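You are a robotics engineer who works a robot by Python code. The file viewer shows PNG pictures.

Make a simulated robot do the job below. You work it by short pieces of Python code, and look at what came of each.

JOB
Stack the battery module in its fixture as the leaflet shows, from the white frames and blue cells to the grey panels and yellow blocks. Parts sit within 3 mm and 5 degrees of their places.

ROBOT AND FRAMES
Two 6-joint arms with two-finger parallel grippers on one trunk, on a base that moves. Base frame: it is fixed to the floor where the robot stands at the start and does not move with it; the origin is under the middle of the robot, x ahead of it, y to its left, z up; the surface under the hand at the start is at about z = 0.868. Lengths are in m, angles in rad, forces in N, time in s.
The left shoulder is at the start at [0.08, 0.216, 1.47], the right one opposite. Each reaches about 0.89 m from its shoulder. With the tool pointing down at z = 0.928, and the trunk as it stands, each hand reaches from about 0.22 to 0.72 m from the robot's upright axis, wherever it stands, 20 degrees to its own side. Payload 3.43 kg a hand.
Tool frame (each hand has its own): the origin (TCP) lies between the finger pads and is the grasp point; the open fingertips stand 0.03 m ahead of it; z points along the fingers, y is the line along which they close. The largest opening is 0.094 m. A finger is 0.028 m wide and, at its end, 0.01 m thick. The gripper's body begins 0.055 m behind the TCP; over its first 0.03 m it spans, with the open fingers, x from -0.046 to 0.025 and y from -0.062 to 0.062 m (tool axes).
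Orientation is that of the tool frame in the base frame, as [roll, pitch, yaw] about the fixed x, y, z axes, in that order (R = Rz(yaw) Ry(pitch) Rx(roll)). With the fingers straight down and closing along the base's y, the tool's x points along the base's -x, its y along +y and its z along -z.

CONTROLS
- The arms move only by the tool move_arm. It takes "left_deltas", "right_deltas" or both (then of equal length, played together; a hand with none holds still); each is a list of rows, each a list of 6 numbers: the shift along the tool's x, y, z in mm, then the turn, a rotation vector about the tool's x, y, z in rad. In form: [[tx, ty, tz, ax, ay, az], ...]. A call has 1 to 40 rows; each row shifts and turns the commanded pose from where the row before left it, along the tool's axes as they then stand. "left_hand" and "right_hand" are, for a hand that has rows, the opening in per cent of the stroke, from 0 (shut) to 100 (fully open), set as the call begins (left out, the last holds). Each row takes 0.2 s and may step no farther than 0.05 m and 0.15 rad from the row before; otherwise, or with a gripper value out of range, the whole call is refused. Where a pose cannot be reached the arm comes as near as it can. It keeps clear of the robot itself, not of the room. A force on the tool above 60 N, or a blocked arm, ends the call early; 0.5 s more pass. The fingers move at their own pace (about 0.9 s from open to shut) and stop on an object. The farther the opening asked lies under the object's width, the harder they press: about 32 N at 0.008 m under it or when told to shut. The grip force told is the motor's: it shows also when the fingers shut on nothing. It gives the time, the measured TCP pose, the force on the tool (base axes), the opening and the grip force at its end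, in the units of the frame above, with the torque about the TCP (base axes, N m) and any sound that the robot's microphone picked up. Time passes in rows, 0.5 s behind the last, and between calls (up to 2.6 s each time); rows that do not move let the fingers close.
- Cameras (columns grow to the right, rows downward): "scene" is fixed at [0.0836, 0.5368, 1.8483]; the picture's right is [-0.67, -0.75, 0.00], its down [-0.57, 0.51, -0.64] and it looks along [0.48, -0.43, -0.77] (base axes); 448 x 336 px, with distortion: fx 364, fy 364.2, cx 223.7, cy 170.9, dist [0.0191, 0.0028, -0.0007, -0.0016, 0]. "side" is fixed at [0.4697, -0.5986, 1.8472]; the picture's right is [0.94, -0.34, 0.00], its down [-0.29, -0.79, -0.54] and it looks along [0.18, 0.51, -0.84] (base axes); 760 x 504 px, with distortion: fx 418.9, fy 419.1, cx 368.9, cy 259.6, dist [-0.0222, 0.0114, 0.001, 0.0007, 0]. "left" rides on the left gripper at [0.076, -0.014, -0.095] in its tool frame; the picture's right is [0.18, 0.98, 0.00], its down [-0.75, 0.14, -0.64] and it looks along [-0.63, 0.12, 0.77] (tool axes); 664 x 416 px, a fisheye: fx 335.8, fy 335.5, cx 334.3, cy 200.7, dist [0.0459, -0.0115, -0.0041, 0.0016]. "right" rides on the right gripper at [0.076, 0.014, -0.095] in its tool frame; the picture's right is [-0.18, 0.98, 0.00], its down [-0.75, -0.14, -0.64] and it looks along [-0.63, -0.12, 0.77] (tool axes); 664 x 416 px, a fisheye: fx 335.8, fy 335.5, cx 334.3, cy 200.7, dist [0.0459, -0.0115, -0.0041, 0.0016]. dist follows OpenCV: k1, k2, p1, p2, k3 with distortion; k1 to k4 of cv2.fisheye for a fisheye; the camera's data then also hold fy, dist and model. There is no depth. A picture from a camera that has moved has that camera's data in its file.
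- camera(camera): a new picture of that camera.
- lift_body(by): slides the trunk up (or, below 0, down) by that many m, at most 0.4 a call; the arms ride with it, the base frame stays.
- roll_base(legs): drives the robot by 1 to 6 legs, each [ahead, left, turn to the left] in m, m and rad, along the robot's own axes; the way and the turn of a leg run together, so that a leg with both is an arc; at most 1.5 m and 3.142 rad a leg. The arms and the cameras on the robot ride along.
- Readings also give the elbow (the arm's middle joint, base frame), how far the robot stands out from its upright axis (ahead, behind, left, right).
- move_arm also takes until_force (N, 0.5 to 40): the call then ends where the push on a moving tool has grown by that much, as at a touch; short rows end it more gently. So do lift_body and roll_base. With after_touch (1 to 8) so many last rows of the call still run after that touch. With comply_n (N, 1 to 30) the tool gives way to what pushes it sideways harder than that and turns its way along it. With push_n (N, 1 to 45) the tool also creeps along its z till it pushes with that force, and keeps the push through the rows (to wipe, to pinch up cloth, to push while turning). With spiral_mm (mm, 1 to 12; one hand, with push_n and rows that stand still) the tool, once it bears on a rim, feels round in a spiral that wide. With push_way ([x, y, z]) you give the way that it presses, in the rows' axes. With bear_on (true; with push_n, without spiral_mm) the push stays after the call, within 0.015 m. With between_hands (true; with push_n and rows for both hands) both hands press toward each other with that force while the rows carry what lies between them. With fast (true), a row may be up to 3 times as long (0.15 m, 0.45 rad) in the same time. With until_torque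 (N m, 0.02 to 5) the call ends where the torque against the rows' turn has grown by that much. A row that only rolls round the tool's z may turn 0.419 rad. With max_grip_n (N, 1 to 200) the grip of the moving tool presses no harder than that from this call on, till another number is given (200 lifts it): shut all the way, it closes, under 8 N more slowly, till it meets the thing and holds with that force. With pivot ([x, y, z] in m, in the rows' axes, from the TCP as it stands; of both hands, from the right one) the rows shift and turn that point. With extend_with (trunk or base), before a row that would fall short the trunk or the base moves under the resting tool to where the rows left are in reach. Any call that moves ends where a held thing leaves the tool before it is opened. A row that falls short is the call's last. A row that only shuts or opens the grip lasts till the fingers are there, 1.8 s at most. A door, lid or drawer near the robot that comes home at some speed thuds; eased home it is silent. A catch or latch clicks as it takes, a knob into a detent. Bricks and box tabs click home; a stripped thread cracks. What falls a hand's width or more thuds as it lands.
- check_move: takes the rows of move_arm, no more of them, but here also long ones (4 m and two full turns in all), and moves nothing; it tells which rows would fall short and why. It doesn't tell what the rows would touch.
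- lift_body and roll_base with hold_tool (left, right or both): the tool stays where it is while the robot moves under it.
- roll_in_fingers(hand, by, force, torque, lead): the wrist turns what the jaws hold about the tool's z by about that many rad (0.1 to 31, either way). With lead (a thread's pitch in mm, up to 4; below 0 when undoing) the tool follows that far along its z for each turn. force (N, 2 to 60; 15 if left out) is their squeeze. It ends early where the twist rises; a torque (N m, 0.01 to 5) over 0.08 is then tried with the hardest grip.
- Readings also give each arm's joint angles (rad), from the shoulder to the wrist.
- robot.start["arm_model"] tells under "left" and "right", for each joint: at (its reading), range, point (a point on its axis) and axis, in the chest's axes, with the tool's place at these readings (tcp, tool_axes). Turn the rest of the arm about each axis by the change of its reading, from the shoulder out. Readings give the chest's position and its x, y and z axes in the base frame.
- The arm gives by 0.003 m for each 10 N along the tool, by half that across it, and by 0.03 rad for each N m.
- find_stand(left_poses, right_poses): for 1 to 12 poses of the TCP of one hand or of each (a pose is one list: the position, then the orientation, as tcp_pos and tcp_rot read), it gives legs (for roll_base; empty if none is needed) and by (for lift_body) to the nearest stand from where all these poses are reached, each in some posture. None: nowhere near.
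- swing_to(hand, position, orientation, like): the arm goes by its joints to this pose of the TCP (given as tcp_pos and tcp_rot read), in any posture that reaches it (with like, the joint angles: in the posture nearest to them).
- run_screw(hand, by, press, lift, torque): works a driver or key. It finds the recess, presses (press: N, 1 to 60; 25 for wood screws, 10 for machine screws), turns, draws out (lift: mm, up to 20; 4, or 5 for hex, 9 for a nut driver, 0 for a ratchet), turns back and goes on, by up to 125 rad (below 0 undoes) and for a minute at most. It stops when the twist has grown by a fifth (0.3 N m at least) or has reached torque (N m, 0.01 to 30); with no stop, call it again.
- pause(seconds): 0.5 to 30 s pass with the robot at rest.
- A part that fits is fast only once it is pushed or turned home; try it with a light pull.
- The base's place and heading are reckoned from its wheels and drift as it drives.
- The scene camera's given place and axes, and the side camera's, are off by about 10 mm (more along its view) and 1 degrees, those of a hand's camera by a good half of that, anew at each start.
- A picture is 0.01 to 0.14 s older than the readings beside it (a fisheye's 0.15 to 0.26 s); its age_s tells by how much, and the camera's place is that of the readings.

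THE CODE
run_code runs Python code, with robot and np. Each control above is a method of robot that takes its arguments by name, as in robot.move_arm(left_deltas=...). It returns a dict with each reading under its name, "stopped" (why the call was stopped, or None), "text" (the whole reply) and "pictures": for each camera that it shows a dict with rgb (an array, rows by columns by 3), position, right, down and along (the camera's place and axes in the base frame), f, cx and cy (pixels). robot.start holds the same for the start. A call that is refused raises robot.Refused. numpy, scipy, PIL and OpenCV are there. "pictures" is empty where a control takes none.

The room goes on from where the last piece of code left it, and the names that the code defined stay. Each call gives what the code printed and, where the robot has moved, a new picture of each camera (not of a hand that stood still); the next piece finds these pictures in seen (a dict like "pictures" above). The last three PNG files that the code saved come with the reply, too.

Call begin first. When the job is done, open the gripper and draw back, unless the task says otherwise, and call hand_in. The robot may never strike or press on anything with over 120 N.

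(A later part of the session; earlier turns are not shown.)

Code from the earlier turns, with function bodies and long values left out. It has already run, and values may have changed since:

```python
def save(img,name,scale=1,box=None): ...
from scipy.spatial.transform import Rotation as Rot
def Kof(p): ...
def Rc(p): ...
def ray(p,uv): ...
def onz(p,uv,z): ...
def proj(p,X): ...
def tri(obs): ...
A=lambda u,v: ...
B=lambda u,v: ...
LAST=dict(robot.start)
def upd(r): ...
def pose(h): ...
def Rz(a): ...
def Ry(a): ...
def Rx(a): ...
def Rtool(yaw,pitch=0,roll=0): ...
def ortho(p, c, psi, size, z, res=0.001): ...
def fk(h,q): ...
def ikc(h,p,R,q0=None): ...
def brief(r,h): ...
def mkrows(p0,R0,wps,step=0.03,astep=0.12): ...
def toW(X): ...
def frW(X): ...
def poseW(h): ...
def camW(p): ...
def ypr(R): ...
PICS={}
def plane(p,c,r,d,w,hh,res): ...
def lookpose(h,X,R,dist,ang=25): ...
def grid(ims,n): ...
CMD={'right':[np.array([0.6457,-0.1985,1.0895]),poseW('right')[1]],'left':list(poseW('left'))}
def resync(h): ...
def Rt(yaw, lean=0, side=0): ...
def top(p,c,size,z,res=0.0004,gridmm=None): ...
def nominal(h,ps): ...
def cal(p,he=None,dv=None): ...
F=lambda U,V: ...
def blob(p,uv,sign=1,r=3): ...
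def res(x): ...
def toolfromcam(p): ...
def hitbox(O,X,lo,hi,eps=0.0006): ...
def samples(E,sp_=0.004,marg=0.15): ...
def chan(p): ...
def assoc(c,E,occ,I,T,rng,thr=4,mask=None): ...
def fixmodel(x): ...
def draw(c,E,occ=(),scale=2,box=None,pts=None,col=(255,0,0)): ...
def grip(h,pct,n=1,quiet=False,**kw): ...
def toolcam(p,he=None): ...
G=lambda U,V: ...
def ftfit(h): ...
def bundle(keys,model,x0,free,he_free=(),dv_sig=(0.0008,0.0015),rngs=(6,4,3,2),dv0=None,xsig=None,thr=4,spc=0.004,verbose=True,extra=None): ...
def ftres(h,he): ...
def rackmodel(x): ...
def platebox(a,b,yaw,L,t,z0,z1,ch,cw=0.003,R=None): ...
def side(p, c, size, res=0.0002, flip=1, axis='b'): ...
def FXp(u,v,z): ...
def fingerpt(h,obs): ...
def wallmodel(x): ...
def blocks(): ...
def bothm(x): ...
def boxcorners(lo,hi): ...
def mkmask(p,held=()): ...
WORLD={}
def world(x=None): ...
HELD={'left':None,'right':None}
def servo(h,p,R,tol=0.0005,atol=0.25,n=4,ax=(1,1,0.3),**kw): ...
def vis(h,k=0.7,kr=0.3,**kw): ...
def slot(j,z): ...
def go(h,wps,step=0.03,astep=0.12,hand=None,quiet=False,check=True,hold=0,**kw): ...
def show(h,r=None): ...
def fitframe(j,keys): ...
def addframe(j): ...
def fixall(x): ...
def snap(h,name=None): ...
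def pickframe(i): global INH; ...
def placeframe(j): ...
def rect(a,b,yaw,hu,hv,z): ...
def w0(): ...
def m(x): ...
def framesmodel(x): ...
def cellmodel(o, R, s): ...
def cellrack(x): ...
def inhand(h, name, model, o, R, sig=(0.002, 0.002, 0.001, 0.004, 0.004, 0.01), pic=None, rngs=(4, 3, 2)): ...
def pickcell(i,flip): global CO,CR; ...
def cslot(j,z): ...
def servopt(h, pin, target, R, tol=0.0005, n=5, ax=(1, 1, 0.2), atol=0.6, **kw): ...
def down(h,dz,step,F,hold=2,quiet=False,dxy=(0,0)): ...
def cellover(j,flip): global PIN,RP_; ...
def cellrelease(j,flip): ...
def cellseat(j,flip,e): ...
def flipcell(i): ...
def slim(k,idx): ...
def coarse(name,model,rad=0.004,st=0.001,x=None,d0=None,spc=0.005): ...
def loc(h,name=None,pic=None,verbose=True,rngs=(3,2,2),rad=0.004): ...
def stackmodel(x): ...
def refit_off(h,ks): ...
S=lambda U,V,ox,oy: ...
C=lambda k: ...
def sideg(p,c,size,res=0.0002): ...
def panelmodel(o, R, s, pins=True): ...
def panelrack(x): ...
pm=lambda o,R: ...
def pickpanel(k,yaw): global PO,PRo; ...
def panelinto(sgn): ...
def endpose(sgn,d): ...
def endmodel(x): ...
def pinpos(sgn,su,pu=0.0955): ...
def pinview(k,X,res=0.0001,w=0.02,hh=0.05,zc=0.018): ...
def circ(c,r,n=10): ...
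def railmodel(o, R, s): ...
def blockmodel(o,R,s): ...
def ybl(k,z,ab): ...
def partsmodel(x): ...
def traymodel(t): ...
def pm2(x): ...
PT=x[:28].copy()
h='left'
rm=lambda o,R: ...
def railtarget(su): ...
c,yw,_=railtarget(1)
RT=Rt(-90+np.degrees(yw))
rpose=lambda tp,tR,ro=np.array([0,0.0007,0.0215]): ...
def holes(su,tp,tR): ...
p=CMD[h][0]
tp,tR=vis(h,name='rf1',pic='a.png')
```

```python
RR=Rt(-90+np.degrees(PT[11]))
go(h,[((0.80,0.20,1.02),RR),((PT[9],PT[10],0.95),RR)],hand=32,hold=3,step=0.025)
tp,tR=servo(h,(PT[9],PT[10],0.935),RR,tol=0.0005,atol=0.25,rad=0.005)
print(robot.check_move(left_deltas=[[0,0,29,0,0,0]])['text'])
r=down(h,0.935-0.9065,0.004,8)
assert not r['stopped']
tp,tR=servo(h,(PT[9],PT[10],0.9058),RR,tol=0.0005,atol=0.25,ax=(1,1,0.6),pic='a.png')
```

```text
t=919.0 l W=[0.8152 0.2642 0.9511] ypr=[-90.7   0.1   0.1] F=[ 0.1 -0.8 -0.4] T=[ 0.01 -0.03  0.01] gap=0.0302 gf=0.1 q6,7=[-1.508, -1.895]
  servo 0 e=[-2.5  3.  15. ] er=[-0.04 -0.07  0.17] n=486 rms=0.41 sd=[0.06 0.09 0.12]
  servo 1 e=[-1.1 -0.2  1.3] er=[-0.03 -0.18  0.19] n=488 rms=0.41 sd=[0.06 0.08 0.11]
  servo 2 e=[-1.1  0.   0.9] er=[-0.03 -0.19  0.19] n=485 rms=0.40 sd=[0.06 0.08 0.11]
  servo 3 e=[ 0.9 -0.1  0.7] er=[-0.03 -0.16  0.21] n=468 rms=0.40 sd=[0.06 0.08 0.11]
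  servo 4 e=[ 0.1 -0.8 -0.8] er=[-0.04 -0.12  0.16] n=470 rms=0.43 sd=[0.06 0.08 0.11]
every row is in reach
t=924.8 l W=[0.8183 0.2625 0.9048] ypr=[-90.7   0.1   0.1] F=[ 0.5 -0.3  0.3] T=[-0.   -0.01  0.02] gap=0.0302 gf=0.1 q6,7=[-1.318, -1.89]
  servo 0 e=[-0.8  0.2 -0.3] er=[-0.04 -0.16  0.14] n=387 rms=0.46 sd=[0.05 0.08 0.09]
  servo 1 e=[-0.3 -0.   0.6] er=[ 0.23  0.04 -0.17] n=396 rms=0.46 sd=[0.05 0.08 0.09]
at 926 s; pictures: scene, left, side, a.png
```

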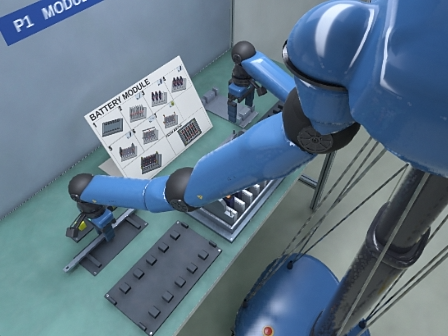

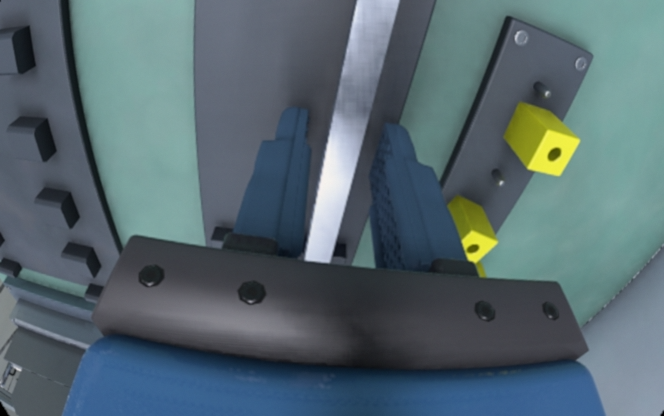

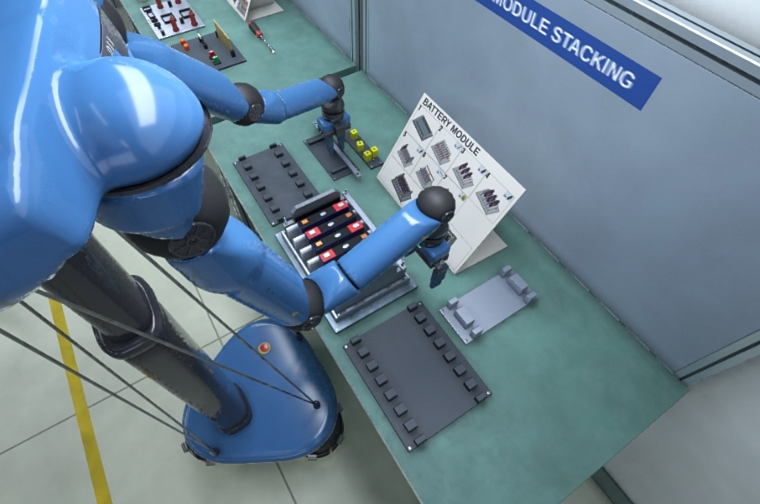

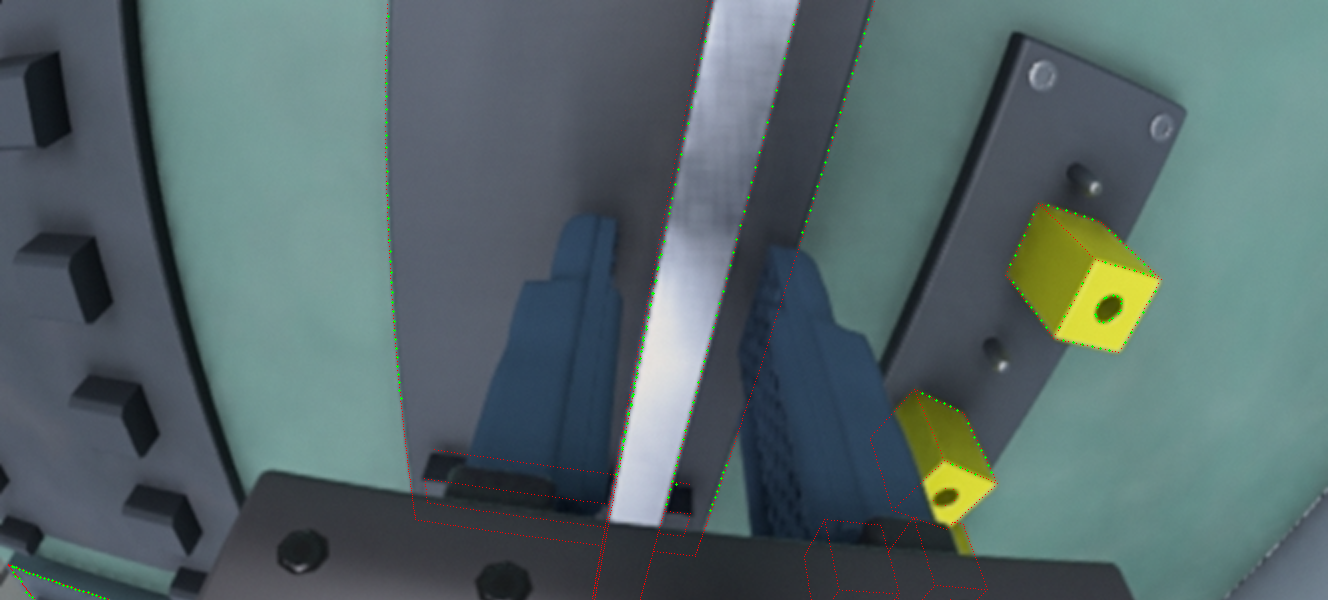

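```python
grip(h,20,1); grip(h,0,4)
tp,tR=loc(h,'rg2')
ro=tR.T@(np.array([PT[9],PT[10],PT[5]])-tp); rR=tR.T@Rz(PT[11])
print(ro,np.degrees(Rot.from_matrix(rR@(RR.T@Rz(PT[11])).T).as_rotvec()))
del WORLD['r1']
HELD[h]=[((-0.153,-0.007,0.0215),(0.153,0.007,0.0315))]
r=down(h,-0.02,0.003,12,hold=3)
p=CMD[h][0]; go(h,[((p[0],p[1],1.0),RR),((0.70,0.26,1.035),RR)],step=0.02,hold=3)
resync('right'); go('right',[((0.70,-0.42,1.035),Rt(0)),((0.60,-0.45,1.03),Rt(0))],step=0.025,hold=2)
tp,tR=vis(h,name='rg3',rad=0.005)
ro1,rR1=inhand(h,'rg3',rm,ro,RR.T@Rz(PT[11]),sig=(1e-5,.002,.001,.001,.01,.01),pic='a.png')
print(ro1)
c,yw,_=railtarget(-1); RT=Rt(-90+np.degrees(yw))
print(robot.check_move(left_deltas=mkrows(*CMD[h],[((0.505,0.22,1.03),RT),((0.505,c[1],1.03),RT),((c[0],c[1],1.02),RT),((c[0],c[1],0.97),RT)],0.04,0.12))['text'])
```

```text
t=926.3 l W=[0.8174 0.2619 0.9068] ypr=[-91.1  -0.2  -0.2] F=[ 0.4 -0.2  0.4] T=[ 0.03  0.01 -0.02] gap=0.019 gf=0.0 q6,7=[-1.321, -1.892]
t=927.5 l W=[0.8175 0.2621 0.9067] ypr=[-91.1  -0.2  -0.2] F=[-0.6 -0.2  1.1] T=[0.03 0.   0.01] gap=0.0132 gf=32.2 q6,7=[-1.319, -1.892]
  loc rg2 n=339 rms=0.45 sc=[4.96 4.42] pos=[0.8189 0.2629 0.9066] ypr=[-90.94  -0.25  -0.03] dcam=[-0.1 -0.5  0. ] [ 0.14 -0.16 -0.02] -cmd=[0.4 0.1 0.4] sd=[0.05 0.08 0.08]
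[-0.0002 -0.0002  0.0217] [-0.0342 -0.2519 -0.0966]
t=929.7 l W=[0.8193 0.2627 0.925 ] ypr=[-91.1  -0.2  -0.2] F=[-0.1  0.2 -1.2] T=[0.02 0.02 0.02] gap=0.0132 gf=32.3 q6,7=[-1.403, -1.89]
t=932.6 l W=[0.7021 0.2591 1.0375] ypr=[-91.1  -0.1  -0.2] F=[ 0.3 -0.1 -0.9] T=[-0.04  0.02  0.01] gap=0.0132 gf=31.7 q6,7=[-1.953, -1.969]
t=935.2 r W=[ 0.601  -0.4485  1.029 ] ypr=[-0.3  0.1  0.2] F=[ 0.9  0.2 -0.4] T=[ 0.03 -0.02 -0.01] gap=0.0936 gf=0.0 q6,7=[-1.984, -0.389]
  loc rg3 n=482 rms=0.27 sc=[6.29 6.23] pos=[0.7022 0.2601 1.0367] ypr=[-91.06  -0.1   -0.12] dcam=[ 0.6  0.9 -1.5] [ 0.02 -0.03 -0.02] -cmd=[2.2 0.1 1.7] sd=[0.17 0.22 0.23]
  inhand n 83 rms 0.47 d mm [-0.    0.39  1.19] deg [ 0.   -0.46 -0.16]
[-0.0002  0.0002  0.0229]
left hand would fall short: row 6 (row 6: the arm would meet the robot's body; short by 0.004 m and 0.0 rad; another posture of the arm reaches the last pose; with extend_with the robot looks for a place from which the rows are in reach)
at 935 s; pictures: scene, right, left, side, a.png
```

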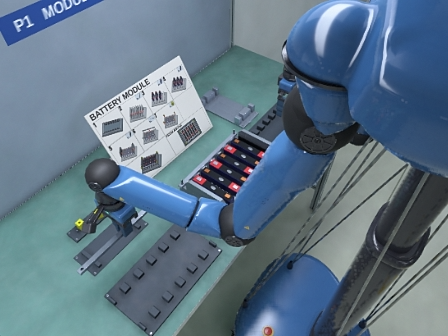

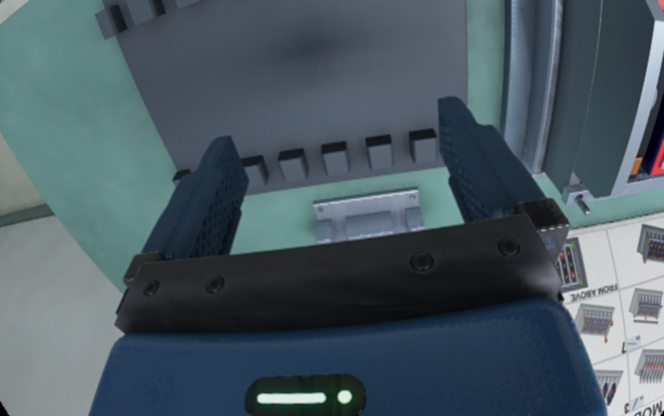

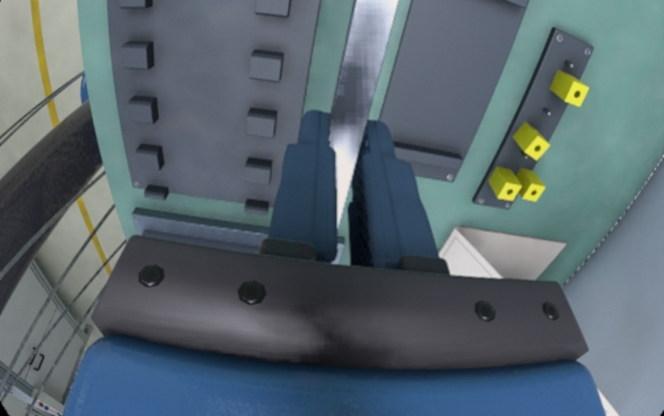

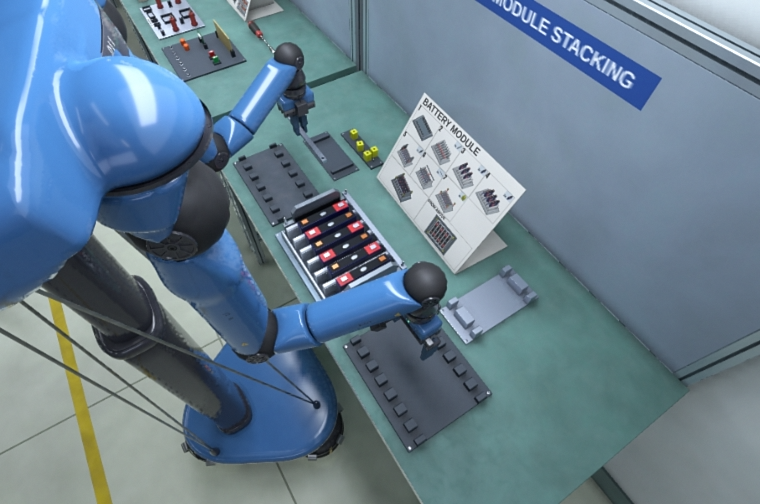

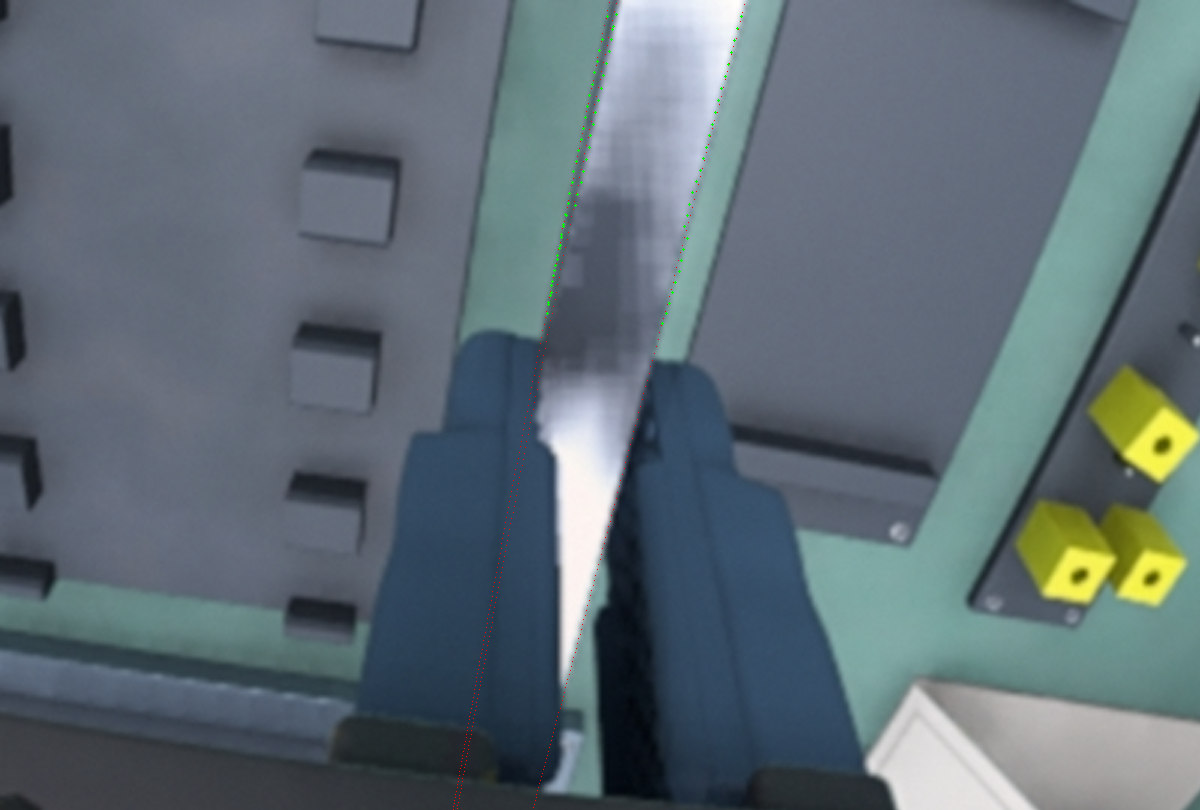

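```python
for z in (1.04,1.035):
    print(z,robot.check_move(left_deltas=mkrows(*CMD[h],[((0.68,0.1,z),RT),((0.64,c[1],z),RT),((c[0],c[1],z),RT),((c[0],c[1],0.97),RT)],0.03,0.12))['text'])
print(toW(LAST['left_elbow']) if 'left_elbow' in LAST else [k for k in LAST])
```

```text
1.04 every row is in reach
1.035 every row is in reach
[0.418  0.142  1.1618]
at 935 s; pictures: scene, side
```

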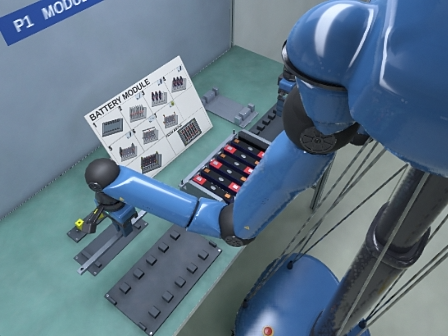

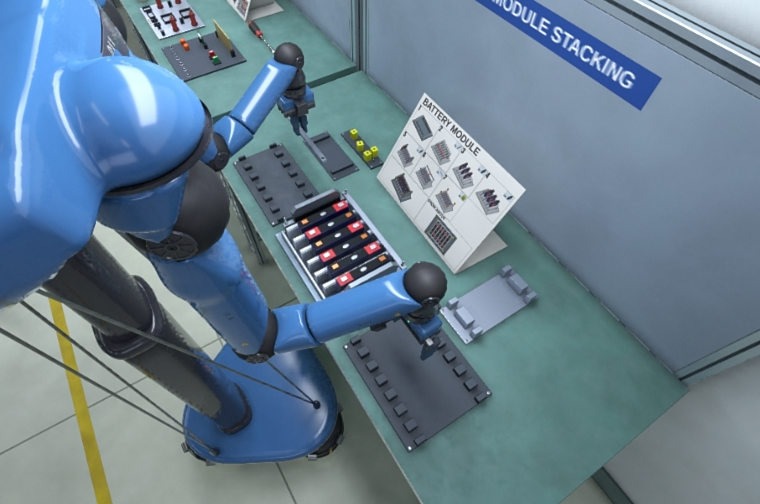

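```python
go(h,[((0.715,0.16,1.039),RT)],step=0.02,hold=1)
go(h,[((0.705,c[1],1.039),RT)],step=0.02,hold=2)
go(h,[((c[0],c[1],1.039),RT)],step=0.012,hold=3)
tp,tR=vis(h,rad=0.005,pic='a.png')
rpose=lambda tp,tR,ro=np.array([-0.0002,0.0001,0.0217]),rR=rR.copy(): (tp+tR@ro,tR@rR)
holes(-1,tp,tR)
for tgt in [(0.528,-0.325,1.03),(0.53,-0.34,1.03)]:
    print(robot.check_move(right_deltas=mkrows(*CMD['right'],[(tgt,Rt(0))],0.03,0.12))['text'])
```

```text
t=936.8 l W=[0.7124 0.1591 1.037 ] ypr=[-91.1  -0.2  -0.2] F=[ 0.2 -0.2 -0.7] T=[-0.05  0.01  0.04] gap=0.0132 gf=31.9 q6,7=[-1.967, -1.73]
t=940.3 l W=[ 0.704  -0.1246  1.0384] ypr=[-91.1  -0.2  -0.2] F=[-0.   0.4 -0.5] T=[-0.01 -0.02  0.02] gap=0.0132 gf=32.5 q6,7=[-1.925, -1.07]
t=944.4 l W=[ 0.5203 -0.1239  1.0379] ypr=[-91.1  -0.2  -0.2] F=[ 0.8 -0.4 -1. ] T=[0.01 0.01 0.04] gap=0.0132 gf=31.9 q6,7=[-2.014, -0.77]
  loc L289 n=572 rms=0.42 sc=[6.18 5.65] pos=[ 0.5218 -0.124   1.0368] ypr=[-91.08  -0.16  -0.12] dcam=[ 0.6 -1.6 -0.8] [ 0.05 -0.07 -0.02] -cmd=[ 2.  -0.9 -2.2] sd=[0.11 0.1  0.12]
  hole 1 [ 2.6 -0.9 62. ]  hole -1 [ 1.4 -1.2 62.7]
every row is in reach
every row is in reach
at 944 s; pictures: scene, left, side, a.png
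```

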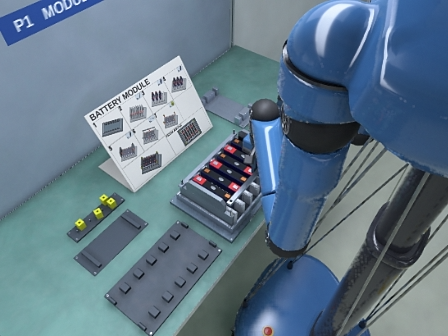

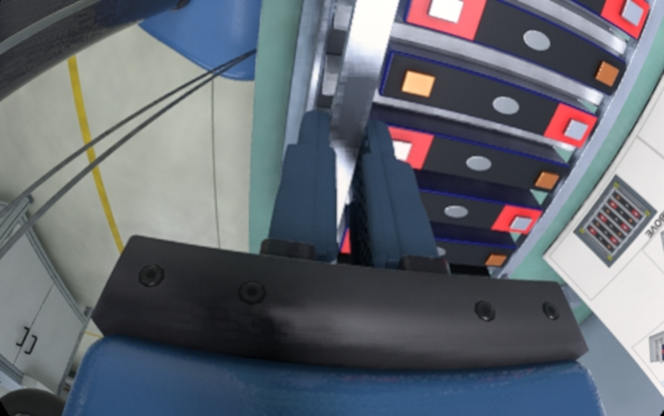

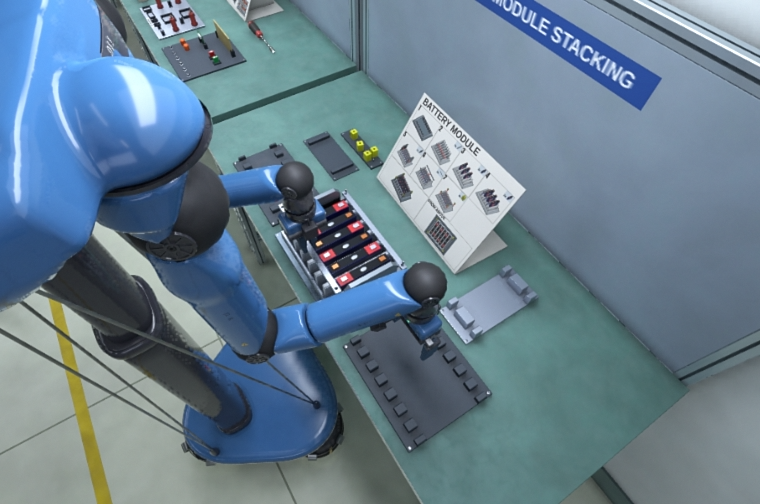

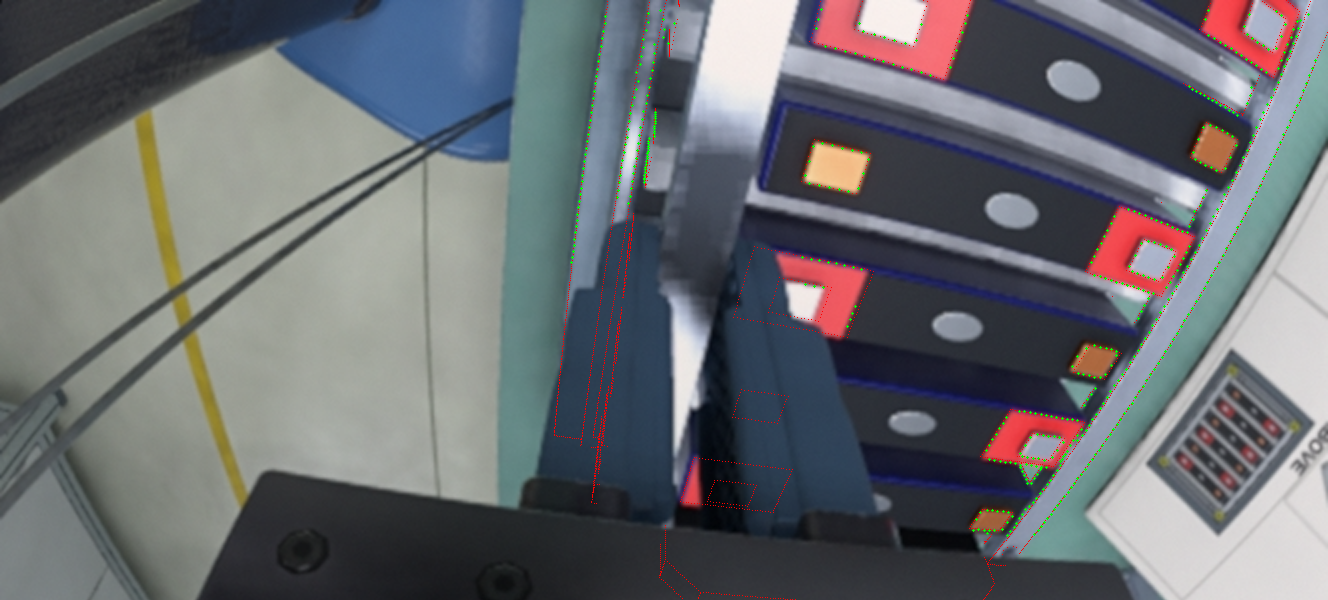

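```python
RT2=Rz(yw)@rR.T
go(h,[((c[0],c[1],1.012),RT2)],step=0.01,hold=3)
resync('right'); go('right',[((0.535,-0.40,1.035),Rt(0)),((0.535,-0.335,1.035),Rt(0))],step=0.02,hold=3)
rpt=np.array([-0.0002,0.0001,0.0317])
tp,tR,e=servopt(h,rpt,(c[0],c[1],0.978),RT2,tol=0.0004,atol=0.22,ax=(1,1,0.3))
holes(-1,tp,tR)
def obs(name,tp,tR):
    WORLD['held']=(np.zeros((0,2,3)),[(o_,R_,np.array(lo)-0.003,np.array(hi)+0.003) for o_,R_,lo,hi in railmodel(*rpose(tp,tR),PT[:5])[1]])
    _=loc('right',name,rad=0.005)
    del WORLD['held']
    E,occ=world(); e,o=railmodel(*rpose(tp,tR),PT[:5])
    save(draw(C(name),np.concatenate([E,e]),occ+o,3,(200,0,664,260)),'a.png')
obs('ro3',tp,tR)
```

```text
t=945.7 l W=[ 0.5176 -0.1229  1.0104] ypr=[-91.1  -0.2  -0.2] F=[ 0.1  0.2 -1.2] T=[ 0.    0.05 -0.02] gap=0.0132 gf=31.6 q6,7=[-1.932, -0.766]
t=948.2 r W=[ 0.5332 -0.3352  1.0368] ypr=[ 0.3 -0.2 -0.1] F=[0.1 0.6 0.2] T=[-0.03 -0.01  0.02] gap=0.0936 gf=0.0 q6,7=[-1.984, -0.033]
  pt 0 e=[-0.7  0.3  2. ] er=[-0.1   0.1  -0.27] n=442 rms=0.43 sd=[0.1  0.09 0.12] F=[-0.5 -0.2 -1. ]
  pt 1 e=[-0.6  0.   1. ] er=[-0.07  0.03  0.27] n=450 rms=0.40 sd=[0.09 0.09 0.11] F=[ 0.2 -0.8 -0.5]
  pt 2 e=[-0.3 -0.1 -0.2] er=[-0.05  0.04  0.33] n=458 rms=0.42 sd=[0.09 0.1  0.11] F=[-0.   0.3 -1.8]
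  pt 3 e=[-0.1 -0.1  0.6] er=[-0.06  0.12 -0.19] n=463 rms=0.44 sd=[0.09 0.1  0.11] F=[-0.8 -0.8 -1.9]
  hole 1 [ 0.4  0.  35.6]  hole -1 [-0.5 -0.3 36.2]
  loc ro3 n=824 rms=0.42 sc=[5.66 5.38] pos=[ 0.5341 -0.3355  1.0367] ypr=[ 0.22 -0.39 -0.13] dcam=[ 2. -0.  2.] [-0.05  0.03 -0.18] -cmd=[-0.9 -0.5  1.7] sd=[0.11 0.1  0.17]
at 951 s; pictures: scene, right, left, side, a.png
```

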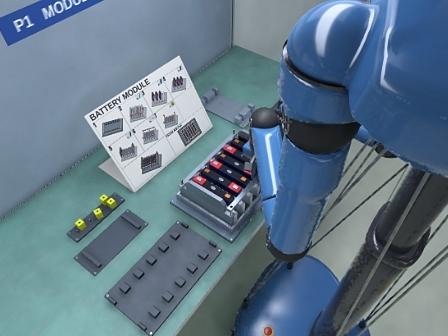

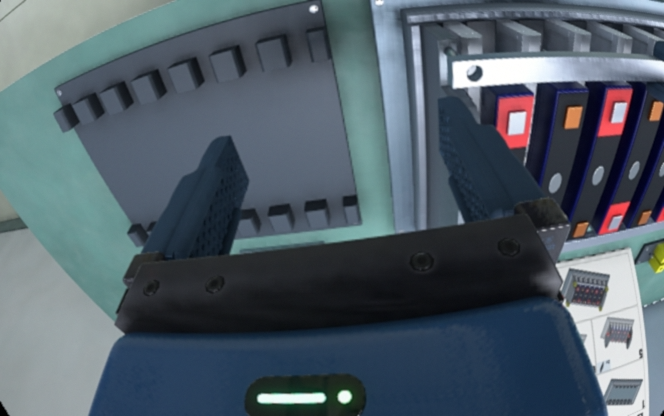

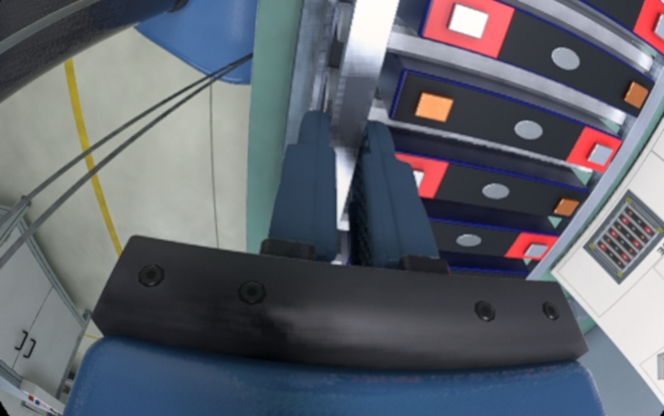

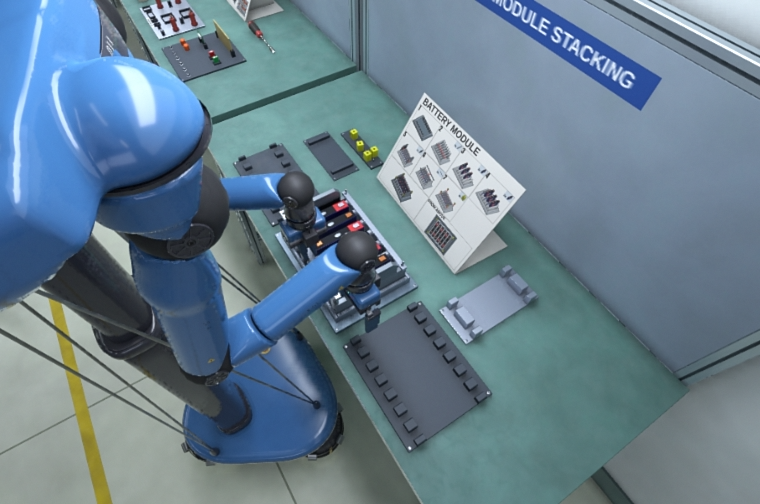

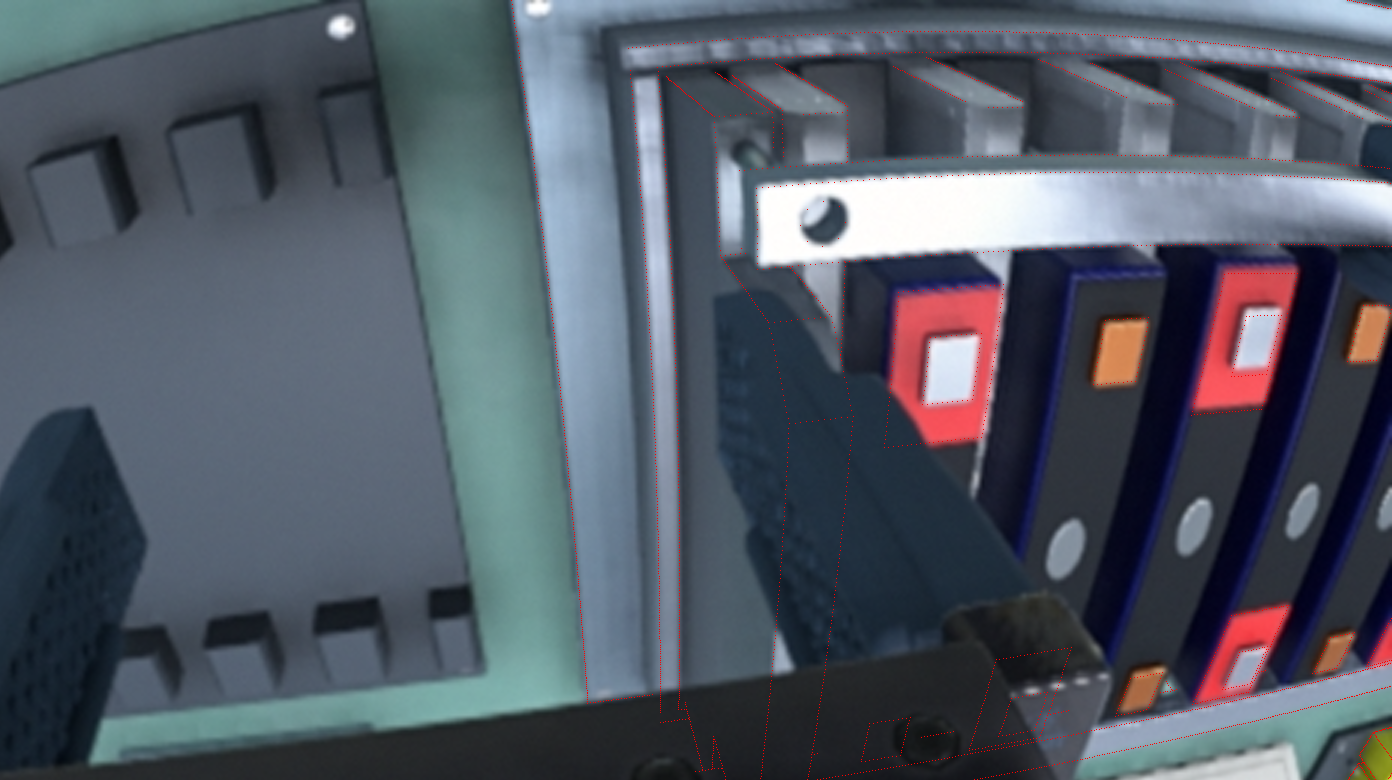

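```python
r=down(h,0.014,0.001,5,hold=3)
tp,tR=loc(h); holes(-1,tp,tR)
p=snap('right','ro4'); save(p['rgb'],'b.png',3,(300,0,664,160))
if not r['stopped'] and np.abs(toW(LAST['left_force'])[:2]).max()<3:
    r=down(h,0.027,0.001,6,hold=3)
    tp,tR=loc(h); holes(-1,tp,tR)
    p=snap('right','ro5'); save(p['rgb'],'a.png',3,(300,0,664,160))
    show(h,upd(robot.pause(seconds=0.5)))
```

```text
t=954.5 l W=[ 0.5192 -0.1229  0.9963] ypr=[-91.   -0.2  -0.2] F=[ 0.2  0.1 -1.4] T=[-0.02 -0.01  0.02] gap=0.0132 gf=32.1 q6,7=[-1.883, -0.768]
  loc L295 n=364 rms=0.45 sc=[6.31 5.93] pos=[ 0.5202 -0.123   0.996 ] ypr=[-91.04  -0.19  -0.14] dcam=[ 0.7 -0.7 -0.2] [ 0.02 -0.1  -0.06] -cmd=[0.4 0.1 0.3] sd=[0.08 0.09 0.11]
  hole 1 [ 0.8  0.1 21.3]  hole -1 [-0.1 -0.1 21.9]
t=960.0 l W=[ 0.5171 -0.1231  0.9761] ypr=[-91.   -0.2  -0.2] F=[ 0.1  1.1 -1.4] T=[ 0.03 -0.04  0.02] gap=0.0132 gf=31.8 q6,7=[-1.815, -0.766] STOP: stopped in row 25 (left hand): touch
  loc L296 n=249 rms=0.42 sc=[5.84 5.23] pos=[ 0.5196 -0.1231  0.9749] ypr=[-91.06  -0.07  -0.15] dcam=[ 1.5 -0.1 -0.5] [ 0.01 -0.08 -0.07] -cmd=[-0.1 -0.1 -1.2] sd=[0.08 0.08 0.11]
  hole 1 [ 0.3 -0.1 -0.1]  hole -1 [-0.7 -0.4  1.1]
t=960.5 l W=[ 0.5172 -0.1233  0.9762] ypr=[-91.   -0.2  -0.2] F=[ 0.4 -0.9 -0.9] T=[ 0.01 -0.03 -0.01] gap=0.0132 gf=31.6 q6,7=[-1.815, -0.766]
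at 961 s; pictures: scene, left, side, b.png, a.png
```

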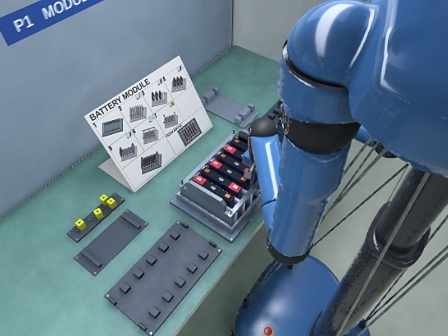

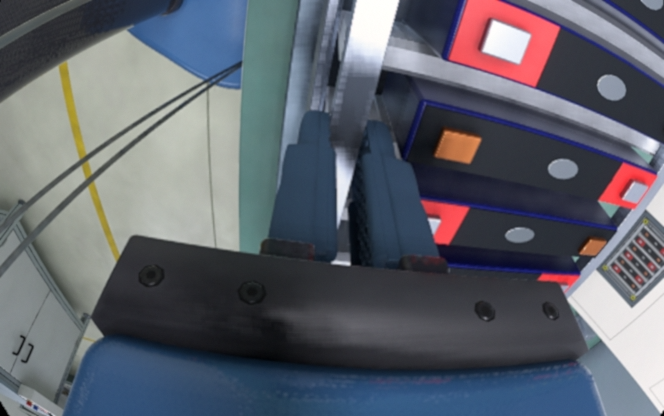

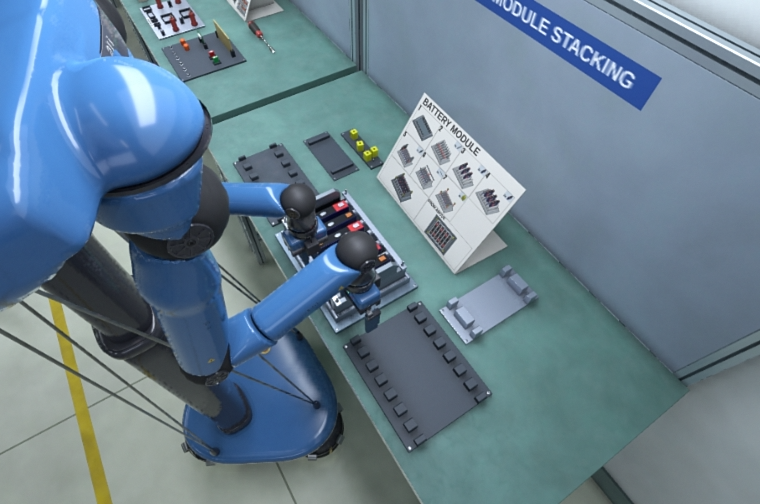

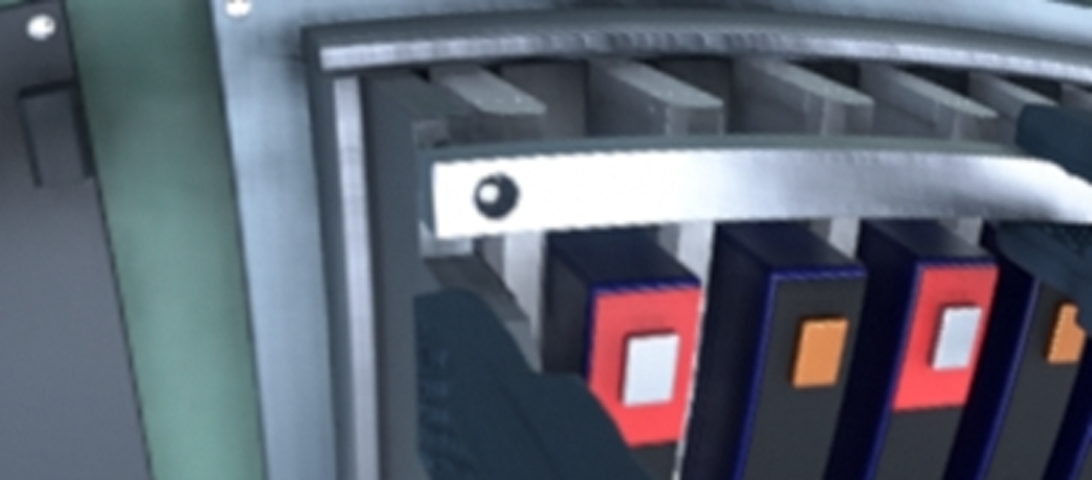

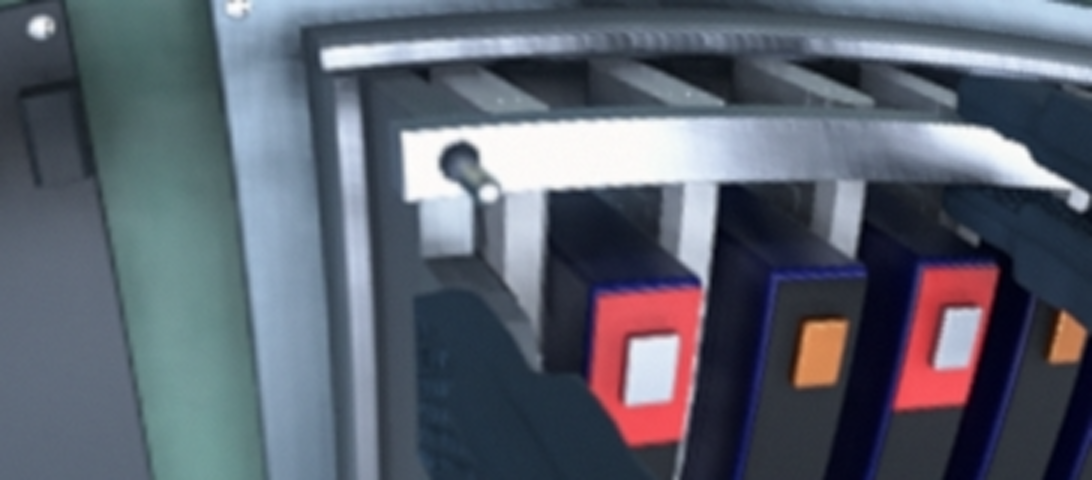

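```python
grip(h,20,3)
r=down(h,-0.035,0.003,6,hold=2)
HELD[h]=None
WORLD['railN']=railmodel(c+[0,0,0.010],Rz(yw),PT[:5])
p=CMD[h][0]
go(h,[((p[0],p[1],1.038),RT),((0.56,-0.06,1.038),RT),((0.56,0.03,1.038),RT)],step=0.025,hold=3)
grip(h,100,2)
tp,tR=vis(h,name='rf2',pic='a.png')
_=loc('right','rf3')
```

```text
t=961.7 l W=[ 0.5174 -0.1233  0.976 ] ypr=[-91.   -0.2  -0.2] F=[-0.2 -0.7  0.1] T=[-0.02  0.    0.02] gap=0.0191 gf=0.0 q6,7=[-1.815, -0.766]
t=964.7 l W=[ 0.5193 -0.1239  1.0086] ypr=[-91.   -0.2  -0.2] F=[ 0.4 -0.6 -0.3] T=[0.   0.01 0.03] gap=0.0191 gf=0.0 q6,7=[-1.923, -0.764]
t=967.2 l W=[0.5607 0.0285 1.0356] ypr=[-91.   -0.2  -0.2] F=[ 0.3 -0.2  0.4] T=[-0.02  0.04  0.02] gap=0.0191 gf=0.1 q6,7=[-2.0, -1.302]
t=968.7 l W=[0.5602 0.0297 1.0357] ypr=[-91.   -0.2  -0.2] F=[-0.3 -0.1 -0.6] T=[0.04 0.   0.  ] gap=0.0941 gf=0.0 q6,7=[-2.002, -1.304]
  loc rf2 n=727 rms=0.43 sc=[6.19 5.8 ] pos=[0.5612 0.0293 1.0362] ypr=[-91.    -0.19  -0.12] dcam=[0.4 0.1 0.2] [-0.01 -0.1  -0.01] -cmd=[ 1.2 -0.7 -1.8] sd=[0.09 0.09 0.12]
  loc rf3 n=1027 rms=0.41 sc=[5.89 5.62] pos=[ 0.5343 -0.3355  1.0371] ypr=[ 0.27 -0.45 -0.15] dcam=[2.2 0.  2.3] [-0.08  0.1  -0.13] -cmd=[-0.7 -0.5  2.1] sd=[0.09 0.09 0.16]
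at 969 s; pictures: scene, left, side, a.png
```

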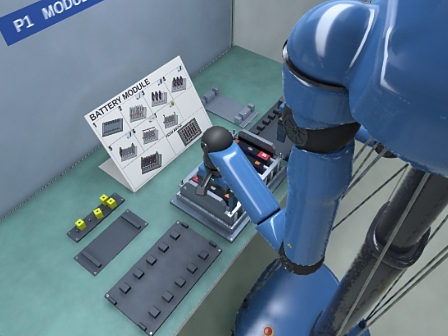

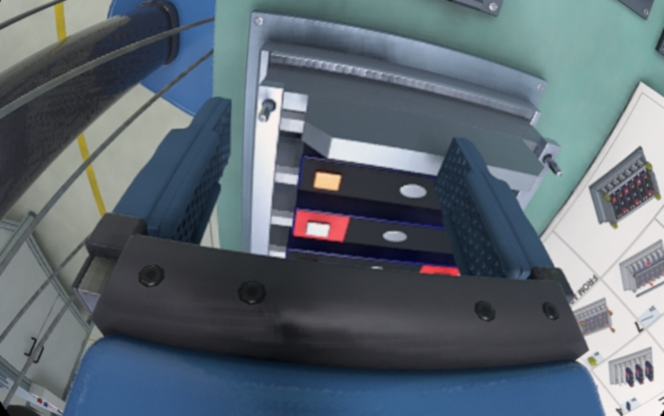

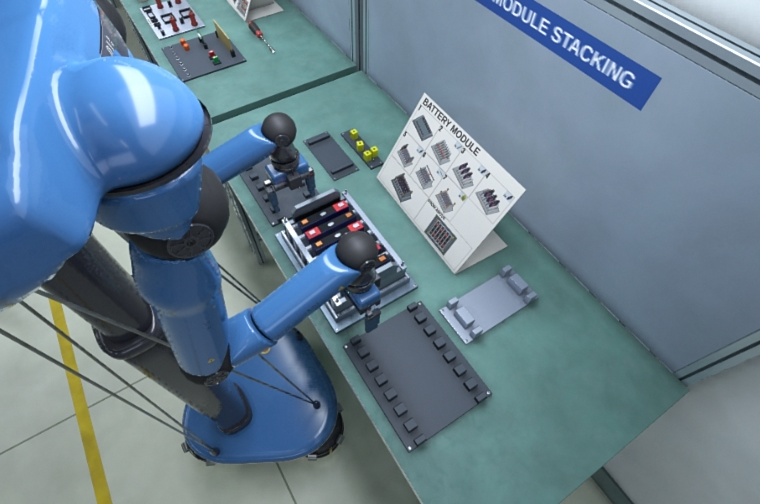

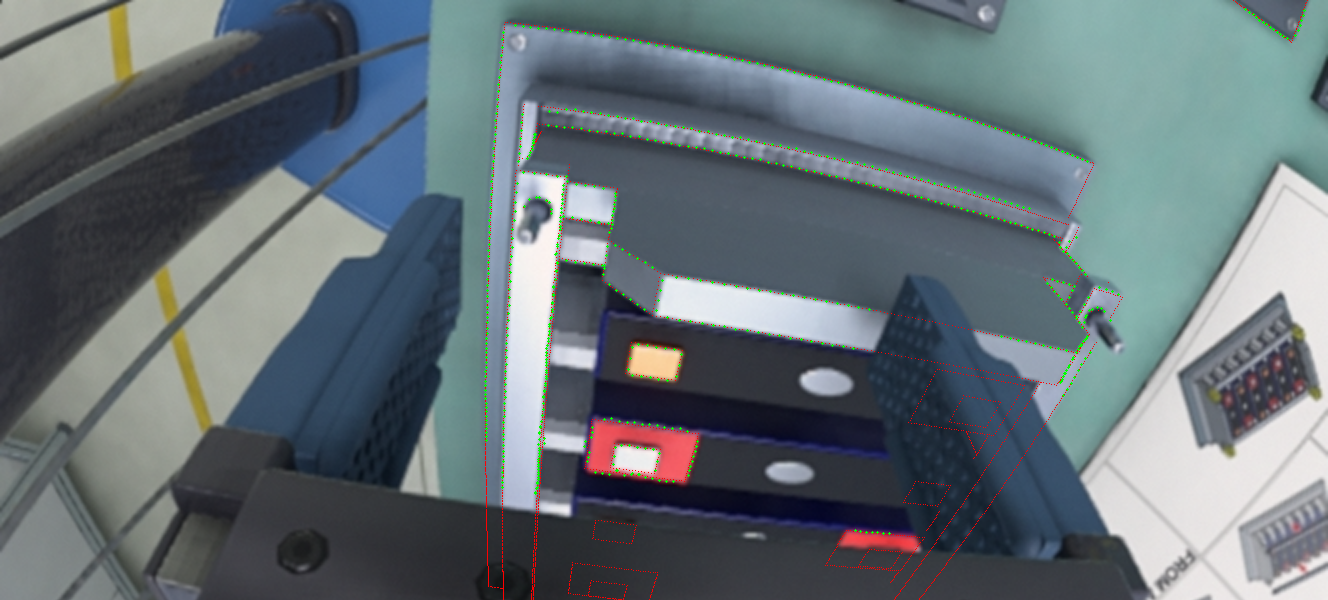

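```python
px=lambda u,v:(100+(u+0.5)/3-0.5,(v+0.5)/3-0.5)
try:
    print(tri([(C('rl3'),px(611,493)),(C('rl8'),px(1050,271))]))
    print(tri([(C('rl3'),px(819,527)),(C('rl8'),px(1126,69))]))
except Exception as e: print(e)
print([k for k in PICS if not k.startswith('L')][:200])
```

```text
(array([0.9006, 0.2064, 0.8764]), [array([ 0.1, -0. ]), array([-0. ,  0.1])])
(array([0.902 , 0.2566, 0.8755]), [array([ 0.1, -0. ]), array([-0.,  0.])])
['leaf0', 'leaftop', 'leaf7', 'leaf4', 'leaf3', 'leaf2', 'leaf6', 'leaffin', 'leaf5', 'leaf1', 'fr0', 'fr1', 'fr2', 'fr3', 'fr4', 'fr5', 'fr6', 'fr7', 'fr8', 'fr9', 'fr10', 'fr11', 'fr12', 'fr13', 'fr14', 'gr100', 'gr70', 'gr40', 'gr20', 'rk0', 'rk1', 'rk2', 'rk3', 'rk4', 'p0', 'chk0', 'fl0', 'fl1', 'fl2', 'fl3', 'fl4', 'fl5', 'fl6', 'fl7', 'fl8', 'fl9', 'fl10', 'fl11', 'fl12', 'fl13', 'fl14', 'gl100', 'gl70', 'gl40', 'gl20', 'ck0', 'ck1', 'ck2', 'ck3', 'ck4', 'ck5', 'ck6', 'chk1', 'chk2', 'chk3', 'chk4', 'chk5', 'chk6', 'fc0', 'fc1', 'fc2', 'fc3', 'cg0', 'tmp', 'cl0', 'cc4', 'cg1', 'cl1', 'cc2', 'cg2', 'cl2', 'cc0', 'cg3', 'cl3', 'tmpc', 'cc5', 'cg4', 'cl4', 'cc3', 'cg5', 'cl5', 'cc1', 'sc0', 'sc1', 'sc2', 'sc3', 'sc4', 'sc5', 'ol0', 'ol1', 'ol2', 'or0', 'or1', 'or2', 'pn0', 'pn1', 'pn2', 'pn3', 'pn4', 'pn5', 'pn8', 'pn9', 'pgB', 'plB', 'eR0', 'pgA', 'plA', 'en0', 'en1', 'en2', 'en3', 'en4', 'en5', 'en6', 'en7', 'en8', 'en9', 'en10', 'en11', 'en12', 'rl0', 'rl1', 'rl2', 'rl3', 'rl4', 'rl5', 'rl6', 'rl7', 'rl8', 'rg0', 'rg1', 'ro0', 'ro1', 'ro2', 'rf1', 'rg2', 'rg3', 'ro3', 'ro4', 'ro5', 'rf2', 'rf3']
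at 969 s; pictures: none, as the robot has not moved
```

```python
save(PICS['leaf7']['rgb'],'a.png',2); save(PICS['leaffin']['rgb'],'b.png',2); save(PICS['leaftop']['rgb'],'c.png',2)
```

```text
at 969 s; pictures: a.png, b.png, c.png
```

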